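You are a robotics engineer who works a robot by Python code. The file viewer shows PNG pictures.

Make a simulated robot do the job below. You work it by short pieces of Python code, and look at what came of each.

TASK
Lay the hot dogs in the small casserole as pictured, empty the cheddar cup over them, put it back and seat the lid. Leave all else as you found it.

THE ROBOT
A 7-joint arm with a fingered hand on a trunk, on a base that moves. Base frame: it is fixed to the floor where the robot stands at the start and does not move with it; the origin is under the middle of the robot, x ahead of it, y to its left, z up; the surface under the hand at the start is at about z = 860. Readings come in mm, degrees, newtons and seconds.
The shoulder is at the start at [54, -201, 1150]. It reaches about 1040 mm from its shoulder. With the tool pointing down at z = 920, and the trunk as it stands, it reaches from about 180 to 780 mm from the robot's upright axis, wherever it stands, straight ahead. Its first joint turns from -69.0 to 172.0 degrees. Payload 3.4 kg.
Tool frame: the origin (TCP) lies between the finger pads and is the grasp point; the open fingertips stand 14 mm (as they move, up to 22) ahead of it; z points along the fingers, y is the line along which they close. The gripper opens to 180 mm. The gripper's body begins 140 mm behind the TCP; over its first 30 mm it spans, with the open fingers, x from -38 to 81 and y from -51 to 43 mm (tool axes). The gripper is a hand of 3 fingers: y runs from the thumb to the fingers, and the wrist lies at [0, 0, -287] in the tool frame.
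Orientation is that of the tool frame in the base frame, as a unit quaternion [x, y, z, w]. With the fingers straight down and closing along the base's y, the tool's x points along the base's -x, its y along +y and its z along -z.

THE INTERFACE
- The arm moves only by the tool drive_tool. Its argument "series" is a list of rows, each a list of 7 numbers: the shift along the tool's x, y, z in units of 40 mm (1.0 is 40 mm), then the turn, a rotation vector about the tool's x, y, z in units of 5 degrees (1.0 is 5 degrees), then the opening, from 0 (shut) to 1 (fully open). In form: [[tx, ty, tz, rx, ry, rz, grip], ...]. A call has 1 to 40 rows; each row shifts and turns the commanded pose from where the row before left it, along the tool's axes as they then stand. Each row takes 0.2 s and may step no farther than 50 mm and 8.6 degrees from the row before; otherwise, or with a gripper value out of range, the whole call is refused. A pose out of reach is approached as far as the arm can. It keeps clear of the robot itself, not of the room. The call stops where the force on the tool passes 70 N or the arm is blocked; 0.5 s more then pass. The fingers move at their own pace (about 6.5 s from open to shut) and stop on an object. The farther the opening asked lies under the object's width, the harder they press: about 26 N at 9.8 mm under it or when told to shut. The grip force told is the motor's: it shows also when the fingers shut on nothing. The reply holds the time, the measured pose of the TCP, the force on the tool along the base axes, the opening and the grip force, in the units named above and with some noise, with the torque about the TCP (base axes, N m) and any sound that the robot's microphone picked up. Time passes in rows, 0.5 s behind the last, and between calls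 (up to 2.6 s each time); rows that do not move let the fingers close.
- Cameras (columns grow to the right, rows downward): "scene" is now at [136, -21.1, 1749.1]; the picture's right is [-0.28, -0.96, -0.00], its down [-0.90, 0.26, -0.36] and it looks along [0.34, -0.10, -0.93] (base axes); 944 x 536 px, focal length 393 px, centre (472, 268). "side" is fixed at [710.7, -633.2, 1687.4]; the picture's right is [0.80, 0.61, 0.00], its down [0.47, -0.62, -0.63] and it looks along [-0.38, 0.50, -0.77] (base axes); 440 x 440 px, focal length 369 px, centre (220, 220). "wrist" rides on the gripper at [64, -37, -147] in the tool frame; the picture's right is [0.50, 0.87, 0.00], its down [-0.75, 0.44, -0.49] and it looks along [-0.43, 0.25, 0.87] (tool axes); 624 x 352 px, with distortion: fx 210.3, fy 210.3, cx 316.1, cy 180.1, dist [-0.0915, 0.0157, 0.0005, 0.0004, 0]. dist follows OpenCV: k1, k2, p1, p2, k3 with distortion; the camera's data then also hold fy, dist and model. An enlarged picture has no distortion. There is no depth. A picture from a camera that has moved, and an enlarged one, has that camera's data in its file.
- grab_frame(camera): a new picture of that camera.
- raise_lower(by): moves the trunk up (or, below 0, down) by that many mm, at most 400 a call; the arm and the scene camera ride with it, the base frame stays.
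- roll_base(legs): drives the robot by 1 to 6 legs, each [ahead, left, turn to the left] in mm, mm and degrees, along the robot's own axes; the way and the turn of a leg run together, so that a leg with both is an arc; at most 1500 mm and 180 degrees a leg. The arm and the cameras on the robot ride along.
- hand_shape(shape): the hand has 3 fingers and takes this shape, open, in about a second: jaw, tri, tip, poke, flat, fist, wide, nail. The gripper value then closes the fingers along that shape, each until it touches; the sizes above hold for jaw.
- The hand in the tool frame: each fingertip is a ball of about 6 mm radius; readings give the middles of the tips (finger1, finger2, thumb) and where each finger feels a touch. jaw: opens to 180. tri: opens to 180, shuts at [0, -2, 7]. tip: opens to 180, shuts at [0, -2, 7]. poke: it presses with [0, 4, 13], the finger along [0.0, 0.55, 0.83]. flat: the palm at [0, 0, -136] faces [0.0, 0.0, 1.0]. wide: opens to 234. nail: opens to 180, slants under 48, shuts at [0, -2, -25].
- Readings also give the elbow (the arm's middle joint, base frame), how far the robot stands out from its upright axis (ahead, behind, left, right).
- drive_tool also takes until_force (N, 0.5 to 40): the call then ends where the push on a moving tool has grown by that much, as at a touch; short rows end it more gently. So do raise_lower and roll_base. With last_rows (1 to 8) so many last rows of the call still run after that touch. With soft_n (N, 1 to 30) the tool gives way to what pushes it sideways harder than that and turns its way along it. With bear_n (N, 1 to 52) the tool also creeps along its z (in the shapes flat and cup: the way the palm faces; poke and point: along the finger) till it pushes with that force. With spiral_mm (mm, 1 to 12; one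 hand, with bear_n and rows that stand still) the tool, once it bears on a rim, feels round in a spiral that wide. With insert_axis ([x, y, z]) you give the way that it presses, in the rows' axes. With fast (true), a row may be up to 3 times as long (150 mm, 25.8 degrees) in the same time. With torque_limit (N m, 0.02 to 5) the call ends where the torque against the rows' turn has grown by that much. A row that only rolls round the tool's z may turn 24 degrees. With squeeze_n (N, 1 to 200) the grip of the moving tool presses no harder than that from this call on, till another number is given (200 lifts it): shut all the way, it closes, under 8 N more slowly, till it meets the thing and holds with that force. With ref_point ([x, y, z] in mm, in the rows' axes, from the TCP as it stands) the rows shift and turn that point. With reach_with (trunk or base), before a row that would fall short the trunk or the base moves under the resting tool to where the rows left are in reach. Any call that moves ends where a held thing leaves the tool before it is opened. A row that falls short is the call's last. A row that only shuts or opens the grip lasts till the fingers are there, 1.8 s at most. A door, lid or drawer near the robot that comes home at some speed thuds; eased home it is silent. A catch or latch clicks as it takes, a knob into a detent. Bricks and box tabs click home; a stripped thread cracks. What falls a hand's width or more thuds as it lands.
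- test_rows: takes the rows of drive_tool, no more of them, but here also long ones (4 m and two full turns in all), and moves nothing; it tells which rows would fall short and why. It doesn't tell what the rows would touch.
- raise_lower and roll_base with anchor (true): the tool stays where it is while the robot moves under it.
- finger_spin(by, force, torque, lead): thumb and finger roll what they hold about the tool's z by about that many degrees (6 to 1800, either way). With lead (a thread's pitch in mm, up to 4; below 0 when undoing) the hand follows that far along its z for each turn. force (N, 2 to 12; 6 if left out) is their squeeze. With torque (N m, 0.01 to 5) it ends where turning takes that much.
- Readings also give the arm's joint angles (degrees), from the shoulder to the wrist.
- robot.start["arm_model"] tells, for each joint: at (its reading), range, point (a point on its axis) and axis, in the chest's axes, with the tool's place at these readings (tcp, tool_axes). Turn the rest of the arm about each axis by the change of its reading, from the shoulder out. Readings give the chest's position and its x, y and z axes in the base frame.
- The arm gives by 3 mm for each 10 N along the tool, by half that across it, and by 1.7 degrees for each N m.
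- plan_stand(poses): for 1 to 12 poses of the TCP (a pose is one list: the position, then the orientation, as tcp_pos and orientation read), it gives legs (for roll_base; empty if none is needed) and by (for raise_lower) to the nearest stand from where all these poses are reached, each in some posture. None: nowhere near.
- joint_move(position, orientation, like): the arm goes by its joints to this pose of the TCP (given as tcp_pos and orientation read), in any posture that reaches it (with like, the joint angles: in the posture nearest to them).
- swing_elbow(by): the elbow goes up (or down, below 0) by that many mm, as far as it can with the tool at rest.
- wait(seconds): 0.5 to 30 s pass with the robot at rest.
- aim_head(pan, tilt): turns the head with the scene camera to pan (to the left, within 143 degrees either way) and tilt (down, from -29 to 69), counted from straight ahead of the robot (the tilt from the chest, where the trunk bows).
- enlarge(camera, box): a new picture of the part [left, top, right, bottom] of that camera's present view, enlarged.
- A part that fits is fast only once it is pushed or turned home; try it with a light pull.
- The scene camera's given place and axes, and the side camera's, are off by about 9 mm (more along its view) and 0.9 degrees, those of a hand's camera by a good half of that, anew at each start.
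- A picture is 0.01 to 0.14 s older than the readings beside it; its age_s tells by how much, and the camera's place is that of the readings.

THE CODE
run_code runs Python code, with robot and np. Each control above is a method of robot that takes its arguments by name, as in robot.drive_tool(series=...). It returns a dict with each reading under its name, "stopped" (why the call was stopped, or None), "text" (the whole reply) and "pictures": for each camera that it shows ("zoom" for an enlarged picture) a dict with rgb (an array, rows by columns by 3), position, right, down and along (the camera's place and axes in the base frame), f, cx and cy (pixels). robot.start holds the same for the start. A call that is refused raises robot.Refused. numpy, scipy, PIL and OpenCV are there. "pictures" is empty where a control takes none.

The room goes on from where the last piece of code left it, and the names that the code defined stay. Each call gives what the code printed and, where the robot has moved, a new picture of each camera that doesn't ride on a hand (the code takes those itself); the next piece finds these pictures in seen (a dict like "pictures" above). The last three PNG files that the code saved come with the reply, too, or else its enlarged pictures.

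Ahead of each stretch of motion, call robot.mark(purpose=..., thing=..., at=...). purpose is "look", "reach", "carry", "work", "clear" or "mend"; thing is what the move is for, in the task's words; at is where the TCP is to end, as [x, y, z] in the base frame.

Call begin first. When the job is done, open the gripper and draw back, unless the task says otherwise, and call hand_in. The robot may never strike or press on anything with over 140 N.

Request:
begin()

```text
The code runs in /workdir/runs/start0.
clock: 0.0
tcp_pos: [440.7, 55.1, 1060.1]
orientation: [0.0, 1.0, 0.001, -0.001]
contact_force: [-0.4, 0.3, -0.1]
wrist_torque: [0.0, 0.02, 0.0]
width: 179.9
gripper_force: 0.0
shape: jaw
fingertips: [[83.1, 47.8, 6.9], [-83.3, 48.4, 6.9], [0.1, -96.5, 6.9]]
joint angles: [109.0, 16.6, -75.2, 94.6, -76.2, 107.0, 171.6]
elbow: [419.7, -282.9, 1243.7]
trunk travel left (down, up): [-258.0, 284.0]
robot x, y, heading: [-0.3, 2.4, -0.1]
stands out: [550.0, 256.0, 238.0, 356.0]
chest position: [38.8, -2.4, 1150.8]
chest axes: [[0.993, 0.0003, -0.118], [0.0, 1.0, 0.0024], [0.118, -0.0023, 0.993]]
head pan, tilt: [-16.3, 68.8]
at 0 s; pictures: scene, side
```

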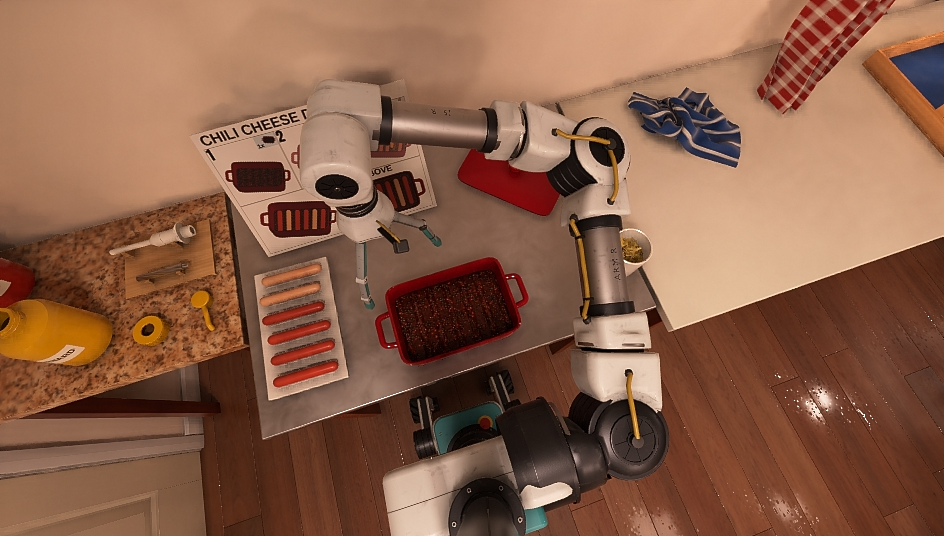

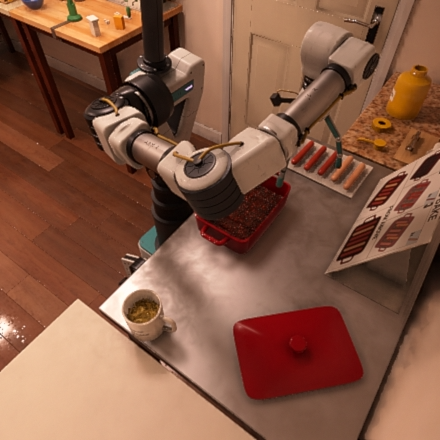

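```python
print(robot.start.keys())
print(robot.start['arm_model'])
for k,v in robot.start['pictures'].items():
    print(k,{a:b for a,b in v.items() if a!='rgb'})
z1=robot.enlarge(camera='scene',box=[180,70,450,270])
z2=robot.enlarge(camera='side',box=[310,140,440,290])
z3=robot.enlarge(camera='scene',box=[230,240,390,410])
```

```text
dict_keys(['stopped', 'text', 'clock', 'tcp_pos', 'orientation', 'contact_force', 'wrist_torque', 'width', 'gripper_force', 'shape', 'fingertips', 'joint angles', 'elbow', 'trunk travel left (down, up)', 'robot x, y, heading', 'stands out', 'chest position', 'chest axes', 'head pan, tilt', 'pictures', 'arm_model'])
{'at': [108.98, 16.62, -75.16, 94.61, -76.23, 107.04, 171.59], 'range': [[-66.0, 170.0], [-23.0, 147.0], [-147.0, 147.0], [2.0, 144.0], [-164.0, 164.0], [-115.0, 115.0], [-172.0, 172.0]], 'point': [[15.5, -123.3, 0.5], [15.5, -198.3, 0.7], [119.9, -231.2, 37.2], [369.3, -278.4, 132.8], [410.6, -177.5, 178.4], [370.5, 61.0, 243.9], [377.1, 60.7, 189.3]], 'axis': [[-0.0003, -1.0, 0.0023], [0.3289, -0.0023, -0.9444], [0.9048, -0.2855, 0.3158], [-0.3872, -0.2432, 0.8894], [0.1038, 0.947, 0.3041], [-0.982, 0.1462, -0.1199], [0.1206, -0.0038, -0.9927]], 'slides': [False, False, False, False, False, False, False], 'tcp': [405.1, 59.9, -41.2], 'tool_axes': [[-0.9927, -0.0001, -0.1206], [0.0003, 1.0, -0.0038], [0.1206, -0.0038, -0.9927]]}
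scene {'position': array([ 136. ,  -21.1, 1749.1]), 'right': array([-0.281 , -0.9597, -0.0012]), 'down': array([-0.8959,  0.2627, -0.3583]), 'along': array([ 0.3442, -0.0996, -0.9336]), 'f': 393.1, 'cx': 472.0, 'cy': 268.0, 'age_s': 0.036}
wrist {'position': array([ 377.1,   18.3, 1207.6]), 'right': array([-0.4999,  0.8661,  0.0011]), 'down': array([0.7549, 0.4351, 0.4908]), 'along': array([ 0.4247,  0.2462, -0.8712]), 'f': 210.3, 'cx': 316.1, 'cy': 180.1, 'fy': 210.3, 'dist': array([-0.0915,  0.0157,  0.0005,  0.0004,  0.    ]), 'model': 'radial', 'age_s': 0.026}
side {'position': array([ 710.7, -633.2, 1687.4]), 'right': array([0.7959, 0.6054, 0.    ]), 'down': array([ 0.4687, -0.6162, -0.633 ]), 'along': array([-0.3832,  0.5038, -0.7742]), 'f': 368.7, 'cx': 220.0, 'cy': 220.0, 'age_s': 0.111}
at 0 s; pictures: 002_zoom.png, 003_zoom.png, 004_zoom.png
```

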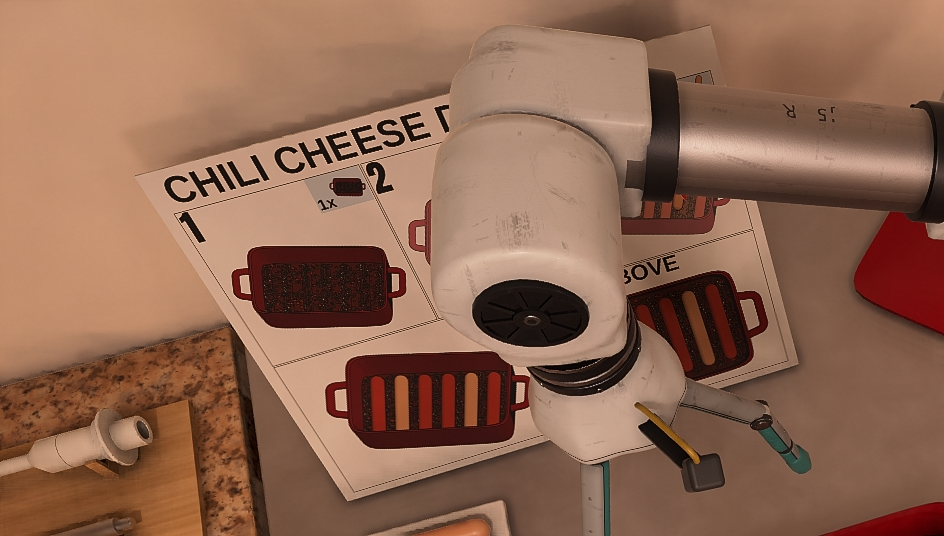

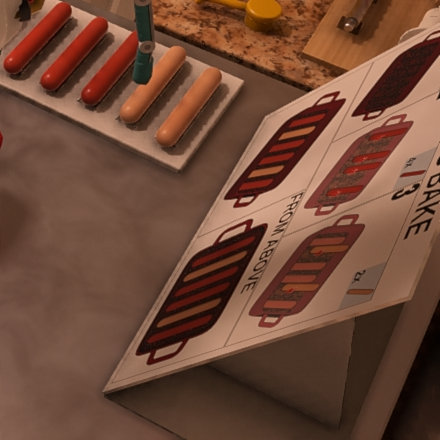

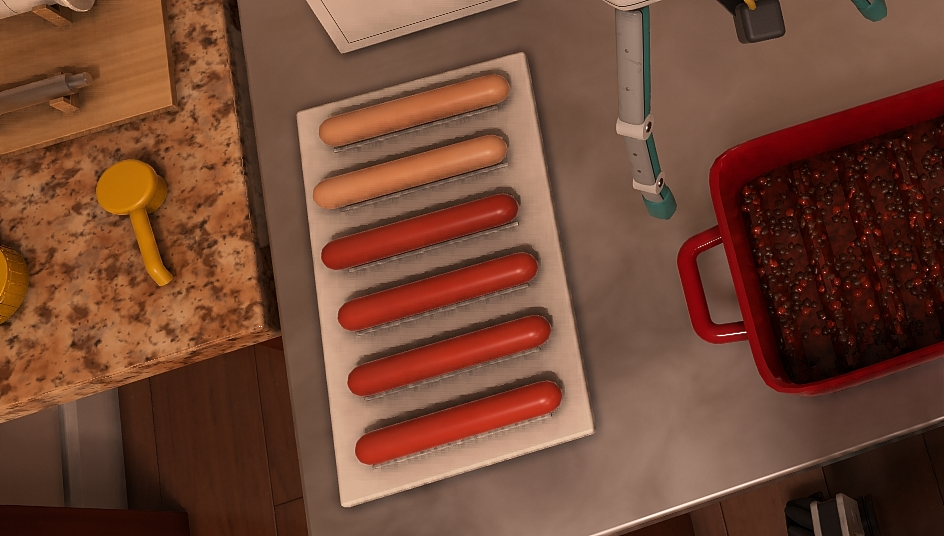

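```python
from PIL import Image
def save(p,name,scale=1):
    im=Image.fromarray(p['rgb'])
    if scale!=1: im=im.resize((int(im.width*scale),int(im.height*scale)),Image.LANCZOS)
    im.save(name)
w=robot.grab_frame(camera='wrist')
print(w['pictures'].keys())
save(w['pictures']['wrist'],'w.png',2)
z4=robot.enlarge(camera='scene',box=[365,245,540,375])
save(z4['pictures']['zoom'],'z4.png')
z5=robot.enlarge(camera='side',box=[105,270,195,360])
save(z5['pictures']['zoom'],'z5.png',2)
print({a:b for a,b in z4['pictures']['zoom'].items() if a!='rgb'})
```

```text
dict_keys(['wrist'])
{'position': array([ 136. ,  -21.1, 1749.1]), 'right': array([-0.281 , -0.9597, -0.0012]), 'down': array([-0.8959,  0.2627, -0.3583]), 'along': array([ 0.3442, -0.0996, -0.9336]), 'f': 1620.9, 'cx': 552.4, 'cy': 94.8, 'age_s': 0.036}
at 0 s; pictures: w.png, z4.png, z5.png
```

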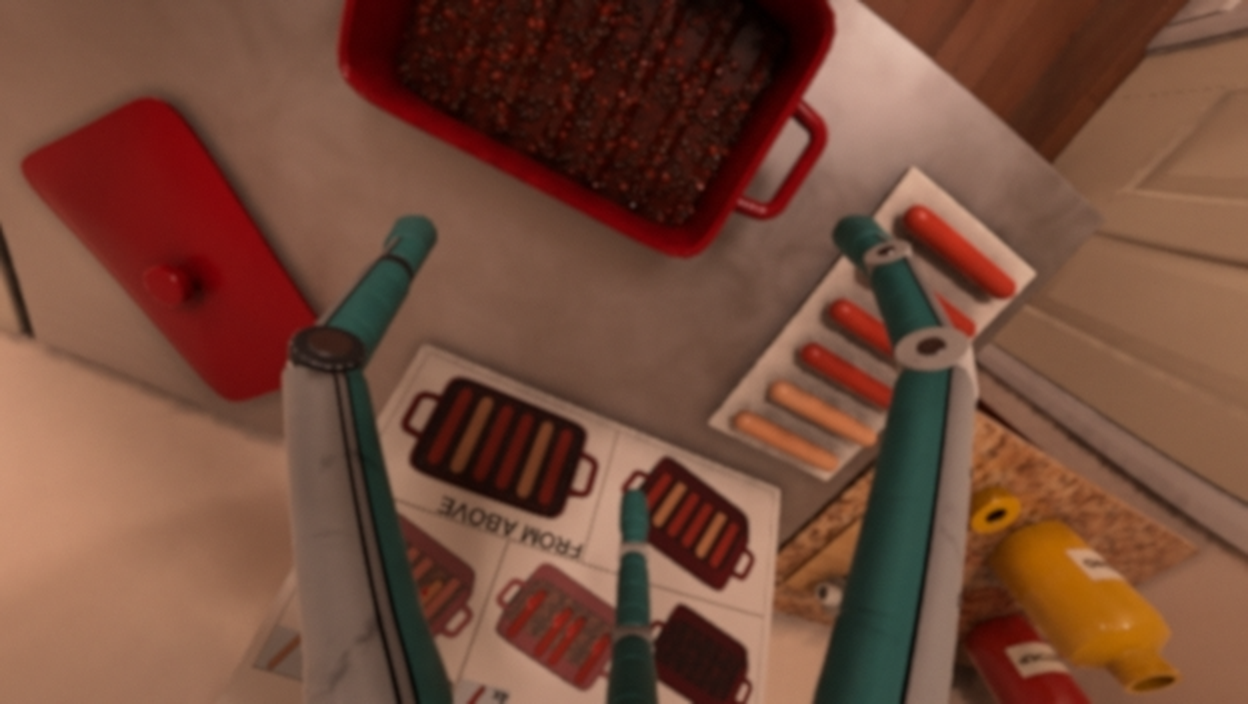

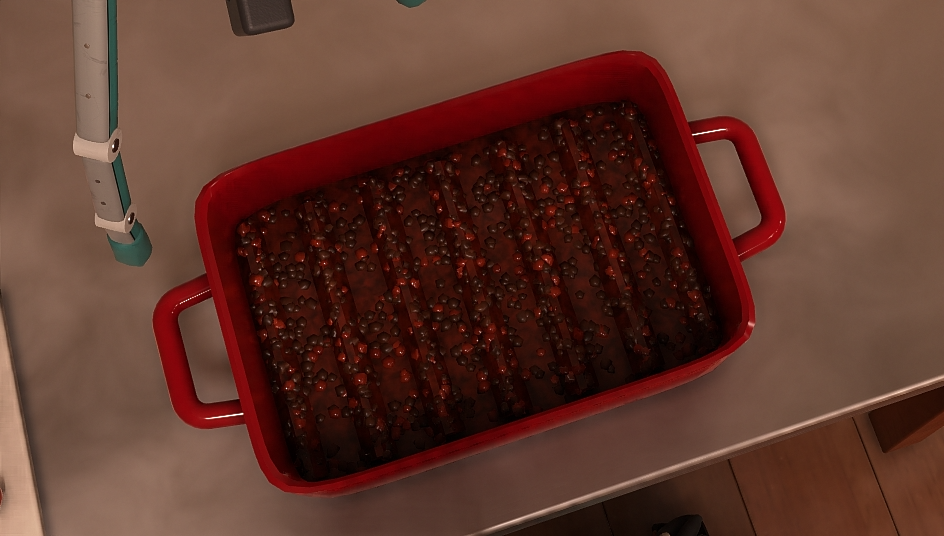

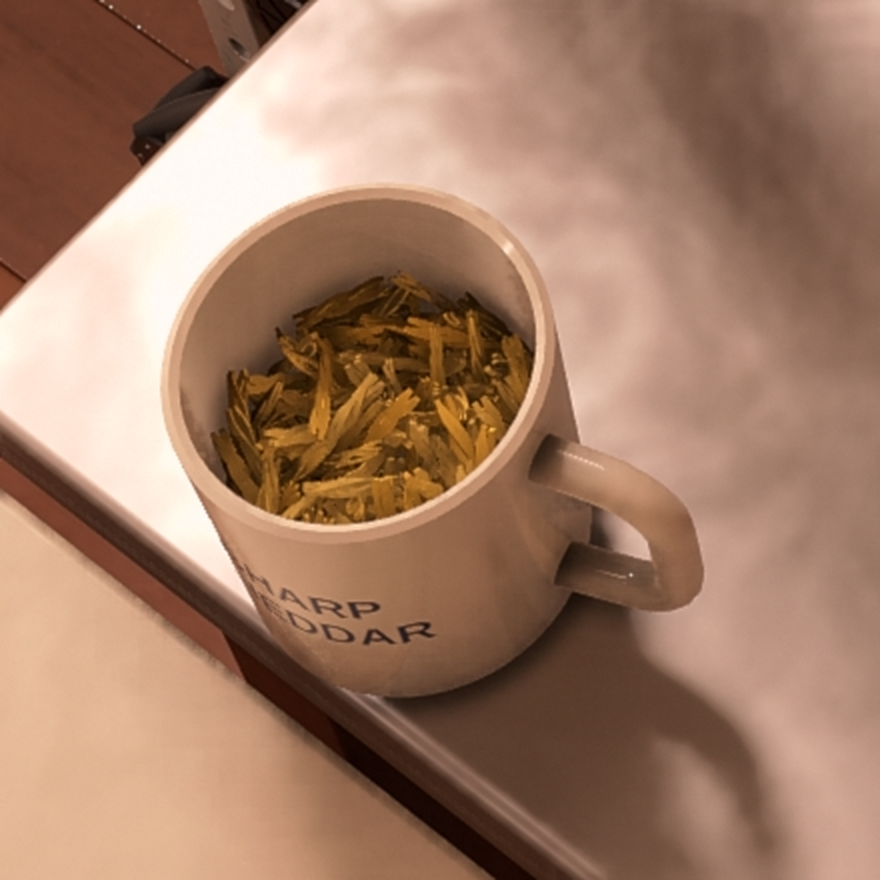

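```python
import cv2
from scipy.spatial.transform import Rotation as Rot
from scipy.optimize import least_squares
np.set_printoptions(precision=2,suppress=True)
def ray(p,u,v):
    if 'dist' in p and p.get('dist') is not None:
        K=np.array([[p['f'],0,p['cx']],[0,p.get('fy',p['f']),p['cy']],[0,0,1]])
        x,y=cv2.undistortPointsIter(np.array([[[u,v]]],float),K,np.array(p['dist'],float),None,None,(3,100,1e-9))[0,0]
    else:
        x=(u-p['cx'])/p['f'];y=(v-p['cy'])/p['f']
    d=x*np.array(p['right'])+y*np.array(p['down'])+np.array(p['along'])
    return np.array(p['position'],float),d/np.linalg.norm(d)
def onz(p,u,v,z):
    o,d=ray(p,u,v);return o+d*(z-o[2])/d[2]
def proj(p,X):
    d=np.atleast_2d(X)-np.array(p['position'])
    c=np.stack([d@p['right'],d@p['down'],d@p['along']],1)
    if 'dist' in p and p.get('dist') is not None:
        K=np.array([[p['f'],0,p['cx']],[0,p.get('fy',p['f']),p['cy']],[0,0,1]])
        return cv2.projectPoints(c,np.zeros(3),np.zeros(3),K,np.array(p['dist'],float))[0][:,0]
    return np.stack([p['cx']+p['f']*c[:,0]/c[:,2],p['cy']+p['f']*c[:,1]/c[:,2]],1)
def tri(obs):
    A=np.zeros((3,3));b=np.zeros(3);rs=[]
    for p,u,v in obs:
        o,d=ray(p,u,v);M=np.eye(3)-np.outer(d,d);A+=M;b+=M@o;rs.append((o,M))
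    X=np.linalg.solve(A,b)
    return X,[round(float(np.linalg.norm(M@(X-o))),1) for o,M in rs]
def zoom(cam,box,name=None,scale=1):
    p=robot.enlarge(camera=cam,box=box)['pictures']['zoom']
    if name: save(p,name,scale)
    return p
S_dogs=z3['pictures']['zoom'];S_dish=z4['pictures']['zoom'];D_cup=z5['pictures']['zoom'];W0=w['pictures']['wrist']
D_dogs=zoom('side',[282,120,382,220],'a.png',2)
D_dish=zoom('side',[188,160,298,270],'b.png',2)
W_dish=zoom('wrist',[160,0,430,150],'c.png',2)
```

```text
at 0 s; pictures: a.png, b.png, c.png
```

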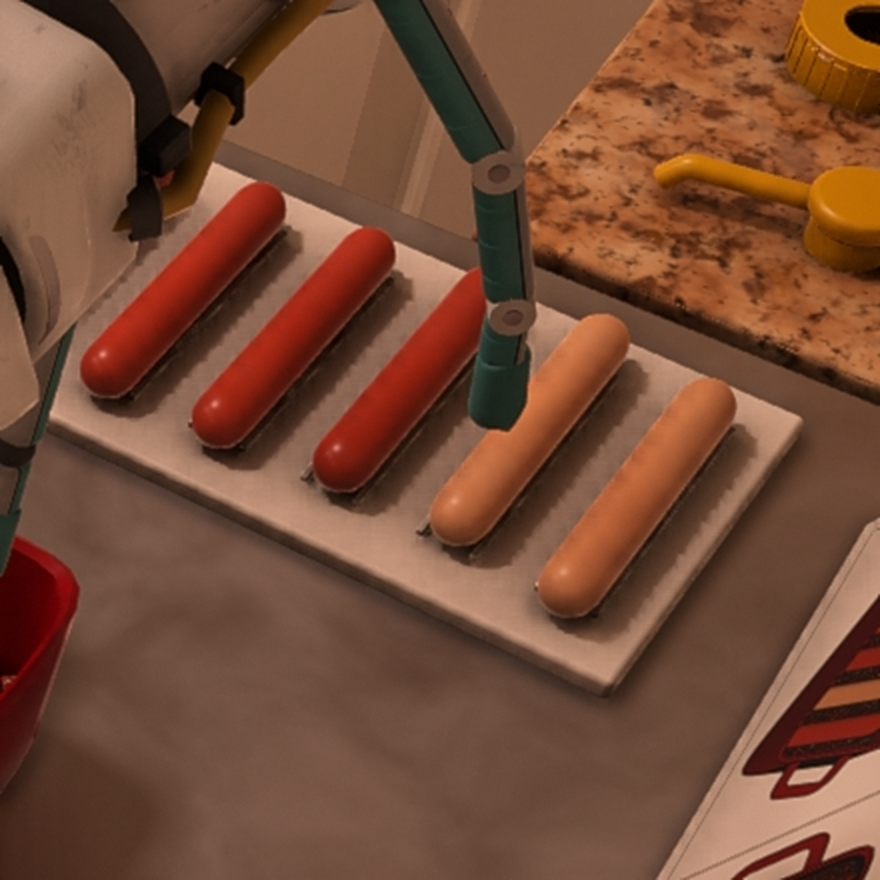

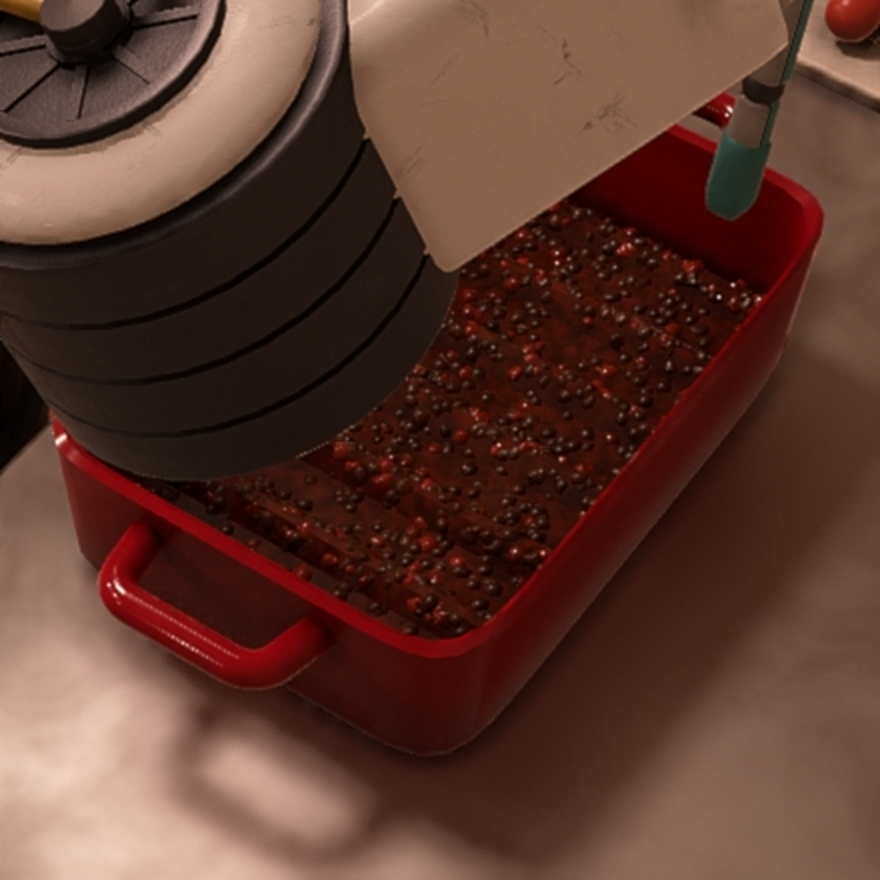

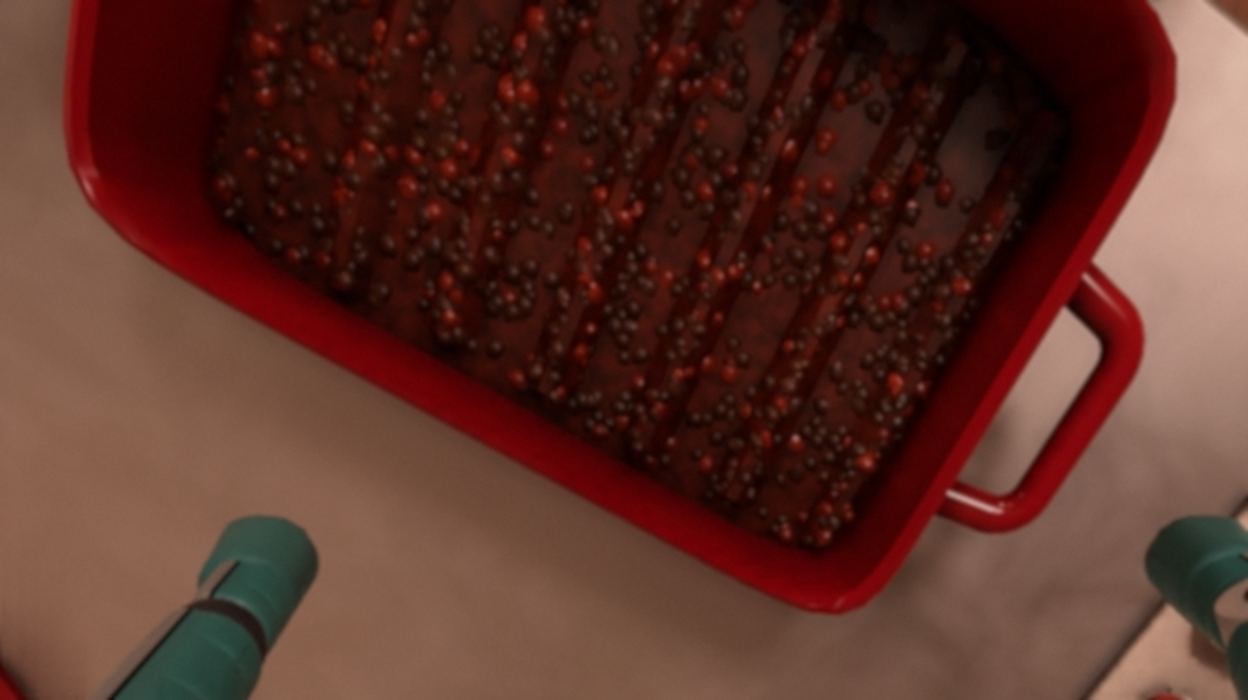

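```python
D_lid=zoom('side',[225,280,370,425],'a.png',2)
W_dogs=zoom('wrist',[320,75,560,245],'b.png',2)
W_lid=zoom('wrist',[0,40,200,210],'c.png',2)
```

```text
at 0 s; pictures: a.png, b.png, c.png
```

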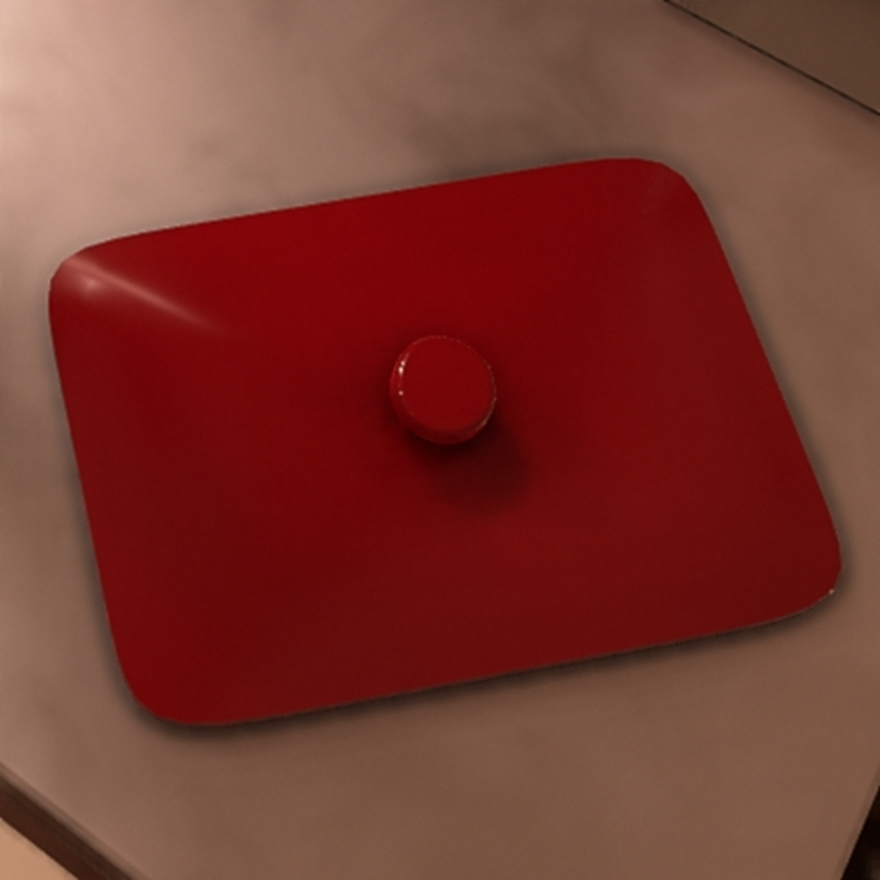

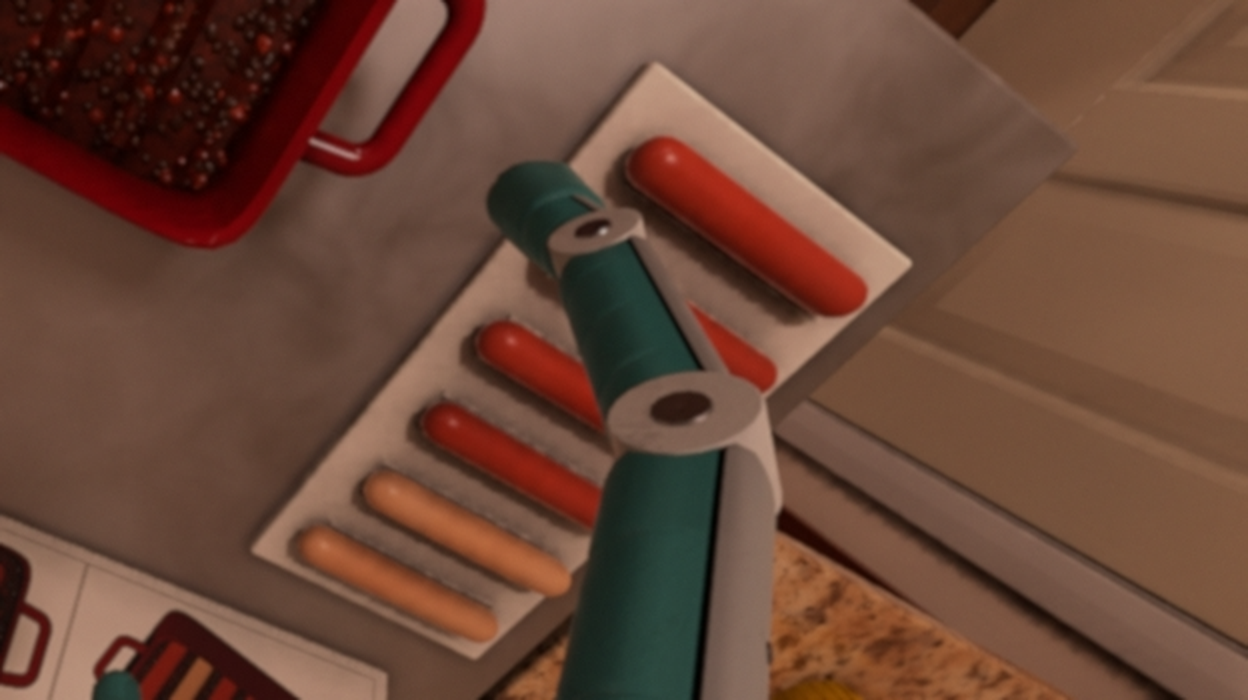

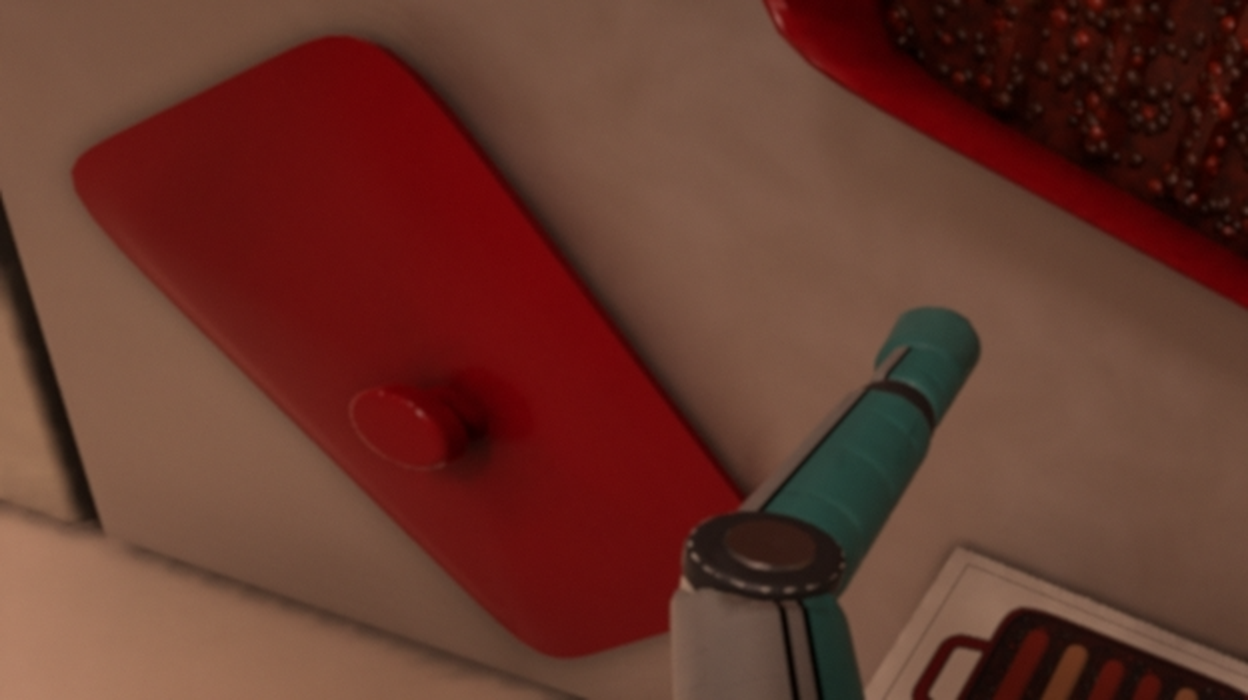

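```python
S0=robot.start['pictures']['scene'];D0=robot.start['pictures']['side']
S_card=z1['pictures']['zoom'];D_card=z2['pictures']['zoom']
h=lambda u,v:(u/2,v/2)
pts={
'B1':[('S',S_dogs,524,53),('D',D_dogs,*h(607,686)),('W',W_dogs,*h(252,549))],
'B2':[('S',S_dogs,297,113),('D',D_dogs,*h(802,419)),('W',W_dogs,*h(475,659))],
'B3':[('S',S_dogs,594,430),('W',W_dogs,*h(656,63))],
'B4':[('S',S_dogs,342,505),('W',W_dogs,*h(911,263))],
'T1':[('S',S0,263,439),('W',W_dogs,*h(1073,149))],
'C1':[('S',S_card,348,500),('W',W_dogs,*h(387,673)),('D',D_card,267,115)],
'C2':[('S',S_card,798,364),('W',W_lid,*h(958,547)),('D',D_card,104,390)],
'C3':[('S',S_card,711,26),('D',D_card,410,298)],
'd6r':[('S',S_dogs,492,89),('D',D_dogs,*h(570,585)),('W',W_dogs,*h(320,547))],
'd6l':[('S',S_dogs,335,131),('D',D_dogs,*h(707,406)),('W',W_dogs,*h(478,623))],
'd5r':[('S',S_dogs,489,151),('D',D_dogs,*h(461,515)),('W',W_dogs,*h(385,493))],
'd5l':[('S',S_dogs,330,193),('D',D_dogs,*h(600,342)),('W',W_dogs,*h(551,577))],
'd4r':[('S',S_dogs,500,210),('D',D_dogs,*h(344,462)),('W',W_dogs,*h(446,425))],
'd3r':[('S',S_dogs,520,268),('D',D_dogs,*h(222,418)),('W',W_dogs,*h(503,346))],
'd1r':[('S',S_dogs,544,397),('W',W_dogs,*h(659,166))],
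'd1l':[('S',S_dogs,373,447),('W',W_dogs,*h(840,291))],
'knob':[('D',D_lid,*h(447,385)),('W',W_lid,*h(398,429))],
'hL':[('S',S_dish,188,294),('W',W_dish,*h(1003,508))],
}
for k,o in pts.items():
    print(k,*tri([x[1:] for x in o]))
R0=Rot.from_quat(robot.start['orientation']);p0=np.array(robot.start['tcp_pos'])
tips=p0+R0.apply(robot.start['fingertips'])
print(tips)
print(proj(S_dish,tips),proj(S_card,tips),proj(D_dogs,tips)*2,proj(D_dish,tips)*2,proj(W_dogs,tips)*2,proj(W_lid,tips)*2,sep='\n')
```

```text
B1 [571.89 211.84 873.02] [12.3, 7.6, 7.9]
B2 [572.06 379.84 873.01] [12.0, 7.5, 6.1]
B3 [290.73 207.52 885.51] [0.6, 0.6]
B4 [288.97 378.02 875.97] [3.8, 3.8]
T1 [218.91 404.57 862.36] [2.3, 2.3]
C1 [612.33 344.92 870.32] [13.0, 8.2, 6.1]
C2 [633.55 -71.1  867.41] [14.9, 11.2, 7.6]
C3 [ 782.56  -73.52 1138.93] [9.3, 9.3]
d6r [543.8  234.4  886.98] [11.4, 7.8, 6.6]
d6l [543.68 348.72 885.67] [11.8, 6.6, 6.5]
d5r [498.3  242.72 886.88] [9.8, 7.6, 4.5]
d5l [497.53 356.46 887.28] [10.7, 6.8, 6.0]
d4r [452.62 241.61 887.4 ] [8.8, 7.4, 4.3]
d3r [407.46 234.04 889.12] [7.6, 7.7, 3.6]
d1r [318.77 232.49 896.01] [1.8, 1.8]
d1l [316.7  346.59 891.94] [4.6, 4.6]
knob [ 668.25 -285.38  889.66] [4.1, 4.1]
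hL [373.02  98.24 973.21] [1.7, 1.7]
[[ 357.59  102.91 1053.46]
 [ 523.99  103.51 1053.13]
 [ 440.59  -41.39 1053.01]]
[[142.39 284.09]
 [ 73.46 -42.91]
 [412.56  33.12]]
[[626.29 653.64]
 [581.48 441.09]
 [801.9  490.5 ]]
[[ -9.91 171.13]
 [487.8  393.59]
 [-24.83 553.99]]
[[ 742.98 -164.42]
 [1195.45   37.81]
 [ 729.43  183.63]]
[[ 544.17  156.62]
 [ 113.92  687.99]
 [-321.22  155.02]]
[[1765.46  302.65]
 [1340.51  827.48]
 [ 910.73  301.07]]
at 0 s; pictures: none, as the robot has not moved
```

```python
S_tip=zoom('scene',[335,215,495,315])
D_tip=zoom('side',[268,125,348,205])
W_tip=zoom('wrist',[170,90,470,270])
def draw(p,X,name,scale=2,col=(0,255,0),lines=False):
    im=cv2.resize(p['rgb'].copy(),None,fx=scale,fy=scale,interpolation=cv2.INTER_CUBIC)
    for u,v in proj(p,np.array(X))*scale:
        if abs(u)<1e4 and abs(v)<1e4: cv2.circle(im,(int(round(u)),int(round(v))),2,col,-1)
    Image.fromarray(im).save(name)
draw(S_tip,tips,'a.png',1);draw(D_tip,tips,'b.png',2);draw(W_tip,tips,'c.png',2)
```

```text
at 0 s; pictures: a.png, b.png, c.png
```

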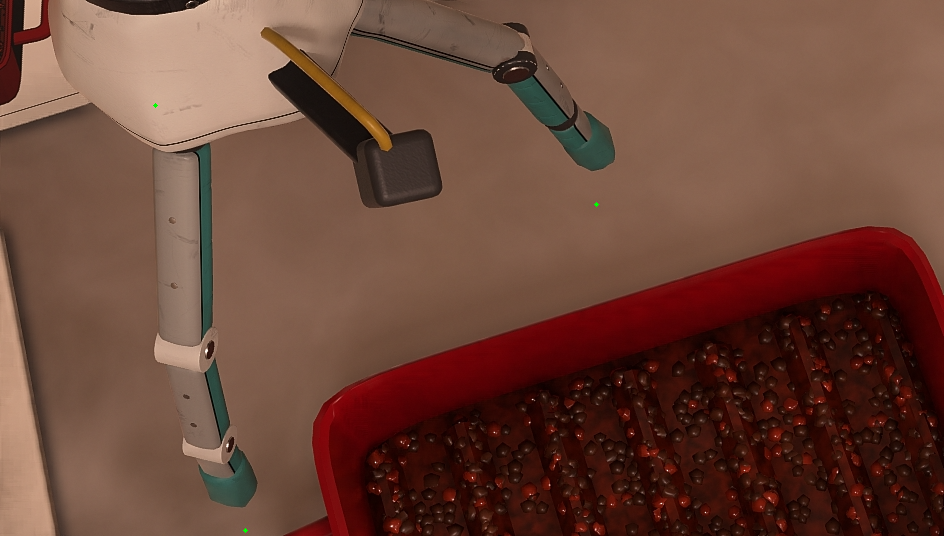

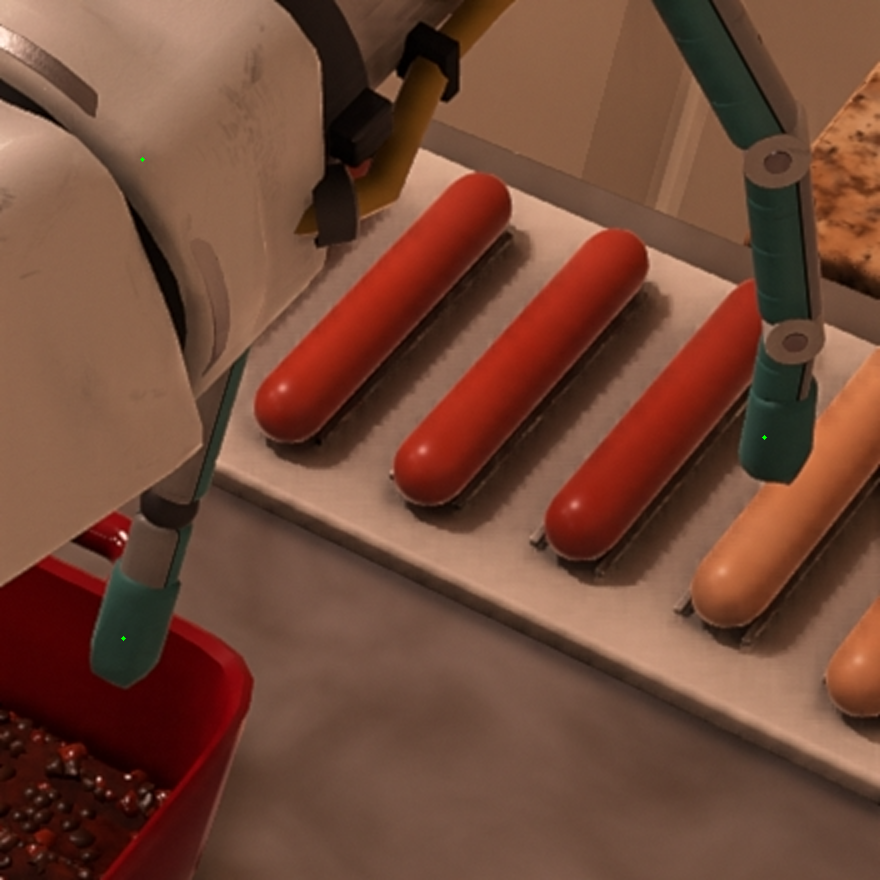

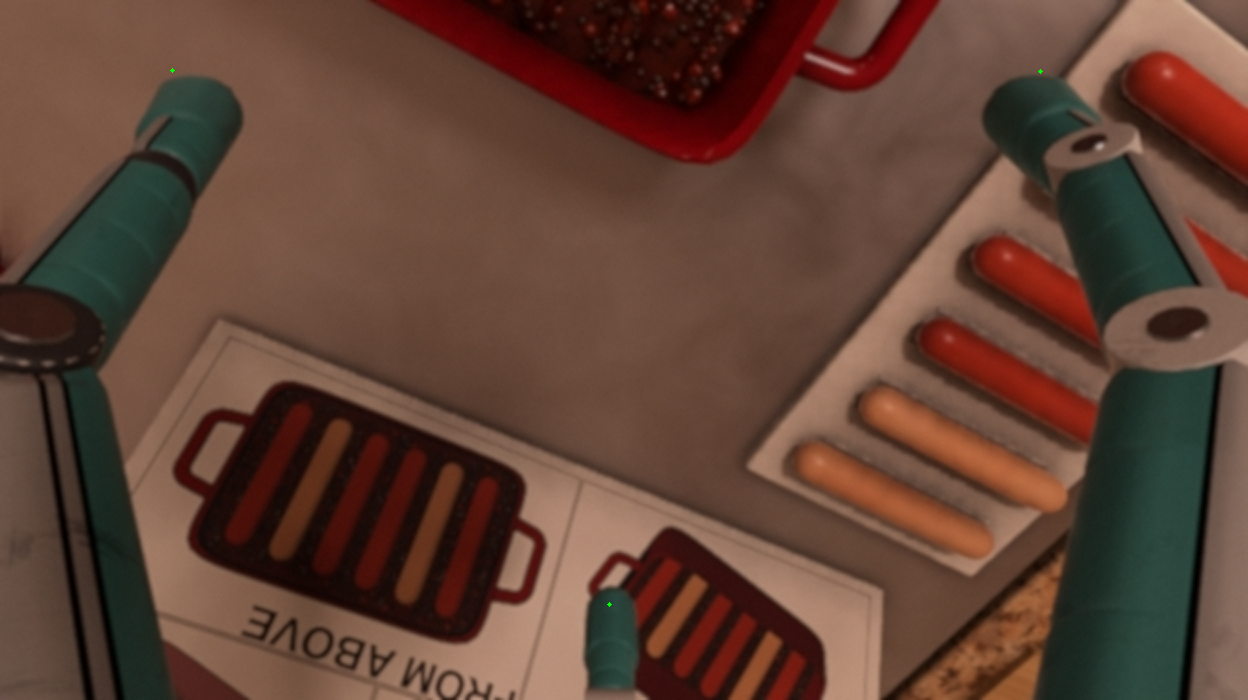

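```python
known=[('S',S_tip,234,490,tips[0],1.2),('S',S_tip,594,153,tips[2],1.2),('D',D_tip,62,330,tips[2],1.2),('D',D_tip,387,228,tips[1],1.2),
('W',W_tip,98.5,56,tips[2],1.2),('W',W_tip,514,55,tips[0],1.2),('W',W_tip,305.5,305,tips[1],1.2)]
def corr(p,c):
    q=dict(p);A=np.stack([p['right'],p['down'],p['along']],1)
    q['position']=np.array(p['position'])+A@c[:3]
    B=A@Rot.from_rotvec(np.radians(c[3:])).as_matrix()
    q['right'],q['down'],q['along']=B[:,0],B[:,1],B[:,2]
    return q
def bundle(pts,known,groups,x0=None):
    names=list(pts)
    X0=np.array([tri([x[1:] for x in pts[k]])[0] for k in names])
    def res(x):
        C={'S':x[:6],'D':x[6:12],'W':x[12:18]};X=dict(zip(names,x[18:].reshape(-1,3)));r=[]
        for k in names:
            for c,p,u,v in pts[k]:
                o,d=ray(corr(p,C[c]),u,v);e=X[k]-o;r+=list((e-d*(e@d))/(0.8 if k not in('T1','hL') else 2))
        for c,p,u,v,P,s in known:
            o,d=ray(corr(p,C[c]),u,v);e=P-o;r+=list((e-d*(e@d))/s)
        for c,s in(('S',1),('D',1),('W',.6)):
            r+=list(C[c]/(s*np.array([6,6,9,.6,.6,.6])))
        for g,s in groups:
            z=np.array([X[k][2] for k in g]);r+=list((z-z.mean())/s)
        return np.array(r)
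    s=least_squares(res,np.r_[np.zeros(18),X0.ravel()],loss='soft_l1')
    C={'S':s.x[:6],'D':s.x[6:12],'W':s.x[12:18]}
    print(s.cost,C)
    for k in names: print(k,*tri([(corr(p,C[c]),u,v) for c,p,u,v in pts[k]]))
    for c,p,u,v,P,sg in known:
        o,d=ray(corr(p,C[c]),u,v);e=P-o;print(c,e-d*(e@d))
    return C
groups=[(['B1','B2','B3','B4'],.5),([k for k in pts if k[0]=='d'],.5),(['T1','C1','C2'],2)]
C=bundle(pts,known,groups)
```

```text
20.505329696755286 {'S': array([ 0.41,  0.96, 19.72, -1.22, -0.15, -0.02]), 'D': array([ 0.53, -1.15, 12.42,  0.3 ,  0.09,  0.  ]), 'W': array([-0.51, -5.74, -8.3 , -0.11, -0.18, -0.01])}
B1 [562.95 213.99 869.03] [0.3, 0.3, 0.2]
B2 [563.21 381.56 869.63] [0.3, 0.3, 0.5]
B3 [279.   212.08 870.89] [0.3, 0.3]
B4 [277.98 380.11 869.58] [0.3, 0.3]
T1 [207.71 406.03 857.36] [0.2, 0.2]
C1 [603.12 346.19 867.18] [0.5, 1.0, 1.2]
C2 [621.4  -68.75 867.92] [0.4, 0.6, 0.3]
C3 [ 771.85  -64.19 1122.58] [0.1, 0.1]
d6r [535.21 236.92 882.59] [0.3, 0.7, 0.5]
d6l [535.1  350.97 881.82] [0.2, 0.4, 0.6]
d5r [489.94 245.98 881.76] [1.0, 0.6, 1.4]
d5l [489.15 359.49 882.93] [0.6, 0.5, 1.0]
d4r [444.27 245.63 881.51] [0.5, 0.3, 0.7]
d3r [398.92 238.5  882.84] [0.5, 0.3, 0.8]
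d1r [307.8  237.4  881.98] [0.4, 0.4]
d1l [305.89 348.98 884.79] [0.9, 0.9]
knob [ 659.95 -284.6   900.77] [0.2, 0.2]
hL [365.66 104.26 943.7 ] [2.2, 2.2]
S [ 0.31 -0.41  0.02]
S [-0.45 -0.21 -0.2 ]
D [-0.33  0.02  0.15]
D [-0.61 -0.29 -0.16]
W [-0.29  0.51 -0.31]
W [ 0.85 -0.37 -0.28]
W [0.22 0.66 0.59]
at 0 s; pictures: none, as the robot has not moved
```

```python
cS=lambda p:corr(p,C['S']);cD=lambda p:corr(p,C['D']);cW=lambda p:corr(p,C['W'])
dogpx=[((544,397),(373,447)),((534,331),(365,381)),((520,268),(355,315)),((500,210),(338,254)),((489,151),(330,193)),((492,89),(335,131))]
dogs=[]
for a,b in dogpx:
    A=onz(cS(S_dogs),*a,882);B=onz(cS(S_dogs),*b,882)
    dogs.append((A+B)/2);print((A+B)/2,np.linalg.norm(A-B),np.degrees(np.arctan2(*(B-A)[1::-1])))
print('dia',np.linalg.norm(onz(cS(S_dogs),455,405,882)-onz(cS(S_dogs),464,439,882)))
def rr_sd(P,cx,cy,yaw,a,b,r):
    d=(P[:,:2]-[cx,cy])@np.array([[np.cos(yaw),-np.sin(yaw)],[np.sin(yaw),np.cos(yaw)]])
    q=np.abs(d)-[a-r,b-r]
    return np.linalg.norm(np.maximum(q,0),axis=1)+np.minimum(q.max(1),0)-r
def rr_pts(cx,cy,yaw,a,b,r,z,n=12):
    P=[]
    cs=[(a-r,b-r),(-a+r,b-r),(-a+r,-b+r),(a-r,-b+r)]
    for i,c in enumerate(cs):
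        for t in np.linspace(i*np.pi/2,(i+1)*np.pi/2,5): P.append([c[0]+r*np.cos(t),c[1]+r*np.sin(t)])
        c2=cs[(i+1)%4];s=np.array(P[-1]);e=s+np.array(c2)-c
        for t in np.linspace(0,1,n)[1:-1]:P.append(s+(e-s)*t)
    P=np.array(P)@np.array([[np.cos(yaw),np.sin(yaw)],[-np.sin(yaw),np.cos(yaw)]])+[cx,cy]
    return np.c_[P,np.full(len(P),z)]
rim=[(cS(S_dish),u,v) for u,v in [(230,171),(420,109),(600,55),(668,76),(712,186),(752,298),(197,230),(228,355),(259,462),(203,187),(642,52),(283,490)]]
rim+=[(cW(W_dish),u/2,v/2) for u,v in [(66,60),(65,120),(140,252),(450,428),(780,601),(835,612),(900,572),(1010,390),(1150,165),(1175,70)]]
rim+=[(cD(D_dish),u/2,v/2) for u,v in [(690,131),(790,178),(822,210),(250,570),(380,640),(440,657)]]
def f(x): return rr_sd(np.array([onz(p,u,v,x[6]) for p,u,v in rim]),*x[:6])
s=least_squares(f,[330,-40,0,80,120,20,940]);dish=s.x;print(dish,np.degrees(dish[2]),s.fun)
draw(cS(S_dish),rr_pts(*dish),'a.png',1.5);draw(cD(D_dish),np.r_[rr_pts(*dish),rr_pts(*dish[:6],861)],'b.png',2)
# chili level by correlation of two views
def ortho(p,z,x0,x1,y0,y1,res=.25):
    xs=np.arange(x1,x0,-res);ys=np.arange(y1,y0,-res)
    Y,X=np.meshgrid(ys,xs);uv=proj(p,np.c_[X.ravel(),Y.ravel(),np.full(X.size,z)]).reshape(*X.shape,2).astype(np.float32)
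    return cv2.remap(p['rgb'],uv[...,0]-.5,uv[...,1]-.5,cv2.INTER_LINEAR)
for z in range(865,915,3):
    a=ortho(cS(S_dish),z,330,380,-100,30,.5)[...,0].astype(np.float32);b=ortho(cW(W_dish),z,327,383,-103,33,.5)[...,0].astype(np.float32);c=ortho(cD(D_dish),z,327,383,-103,33,.5)[...,0].astype(np.float32)
    print(z,cv2.matchTemplate(b,a,cv2.TM_CCOEFF_NORMED).max().round(2),cv2.matchTemplate(c[50:],a[50:],cv2.TM_CCOEFF_NORMED).max().round(2))
```

```text
[307.34 293.94 882.  ] 113.74901773176897 90.15908521782698
[352.28 293.63 882.  ] 114.48727837452171 90.64335673297114
[398.39 295.46 882.  ] 113.55882374796718 90.31132454759846
[443.86 302.21 882.  ] 113.06386349585812 89.81970341449517
[489.44 302.98 882.  ] 112.74161620452013 89.6462487380687
[535.39 294.16 882.  ] 113.4678341923161 90.11852952629062
dia 23.703669783164013
[344.45 -36.05   0.04  85.14 127.96  25.45 931.38] 2.216557306485453 [-0.44  0.82 -0.5   0.82  1.65  0.49 -1.01  0.16 -0.76  0.96  0.9   0.43
 -1.26 -2.31 -1.6   1.02  0.28 -0.8   0.1  -0.45 -0.06 -0.42  1.    0.49
  0.59  0.77  0.1  -0.98]
865 0.59 0.06
868 0.7 0.09
871 0.72 0.04
874 0.73 0.04
877 0.74 0.32
880 0.73 0.32
883 0.71 0.36
886 0.68 0.37
889 0.64 0.38
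892 0.59 0.28
895 0.46 0.14
898 0.32 0.03
901 0.19 0.01
904 0.11 0.04
907 0.07 0.07
910 0.09 0.14
913 0.1 0.12
at 0 s; pictures: a.png, b.png
```

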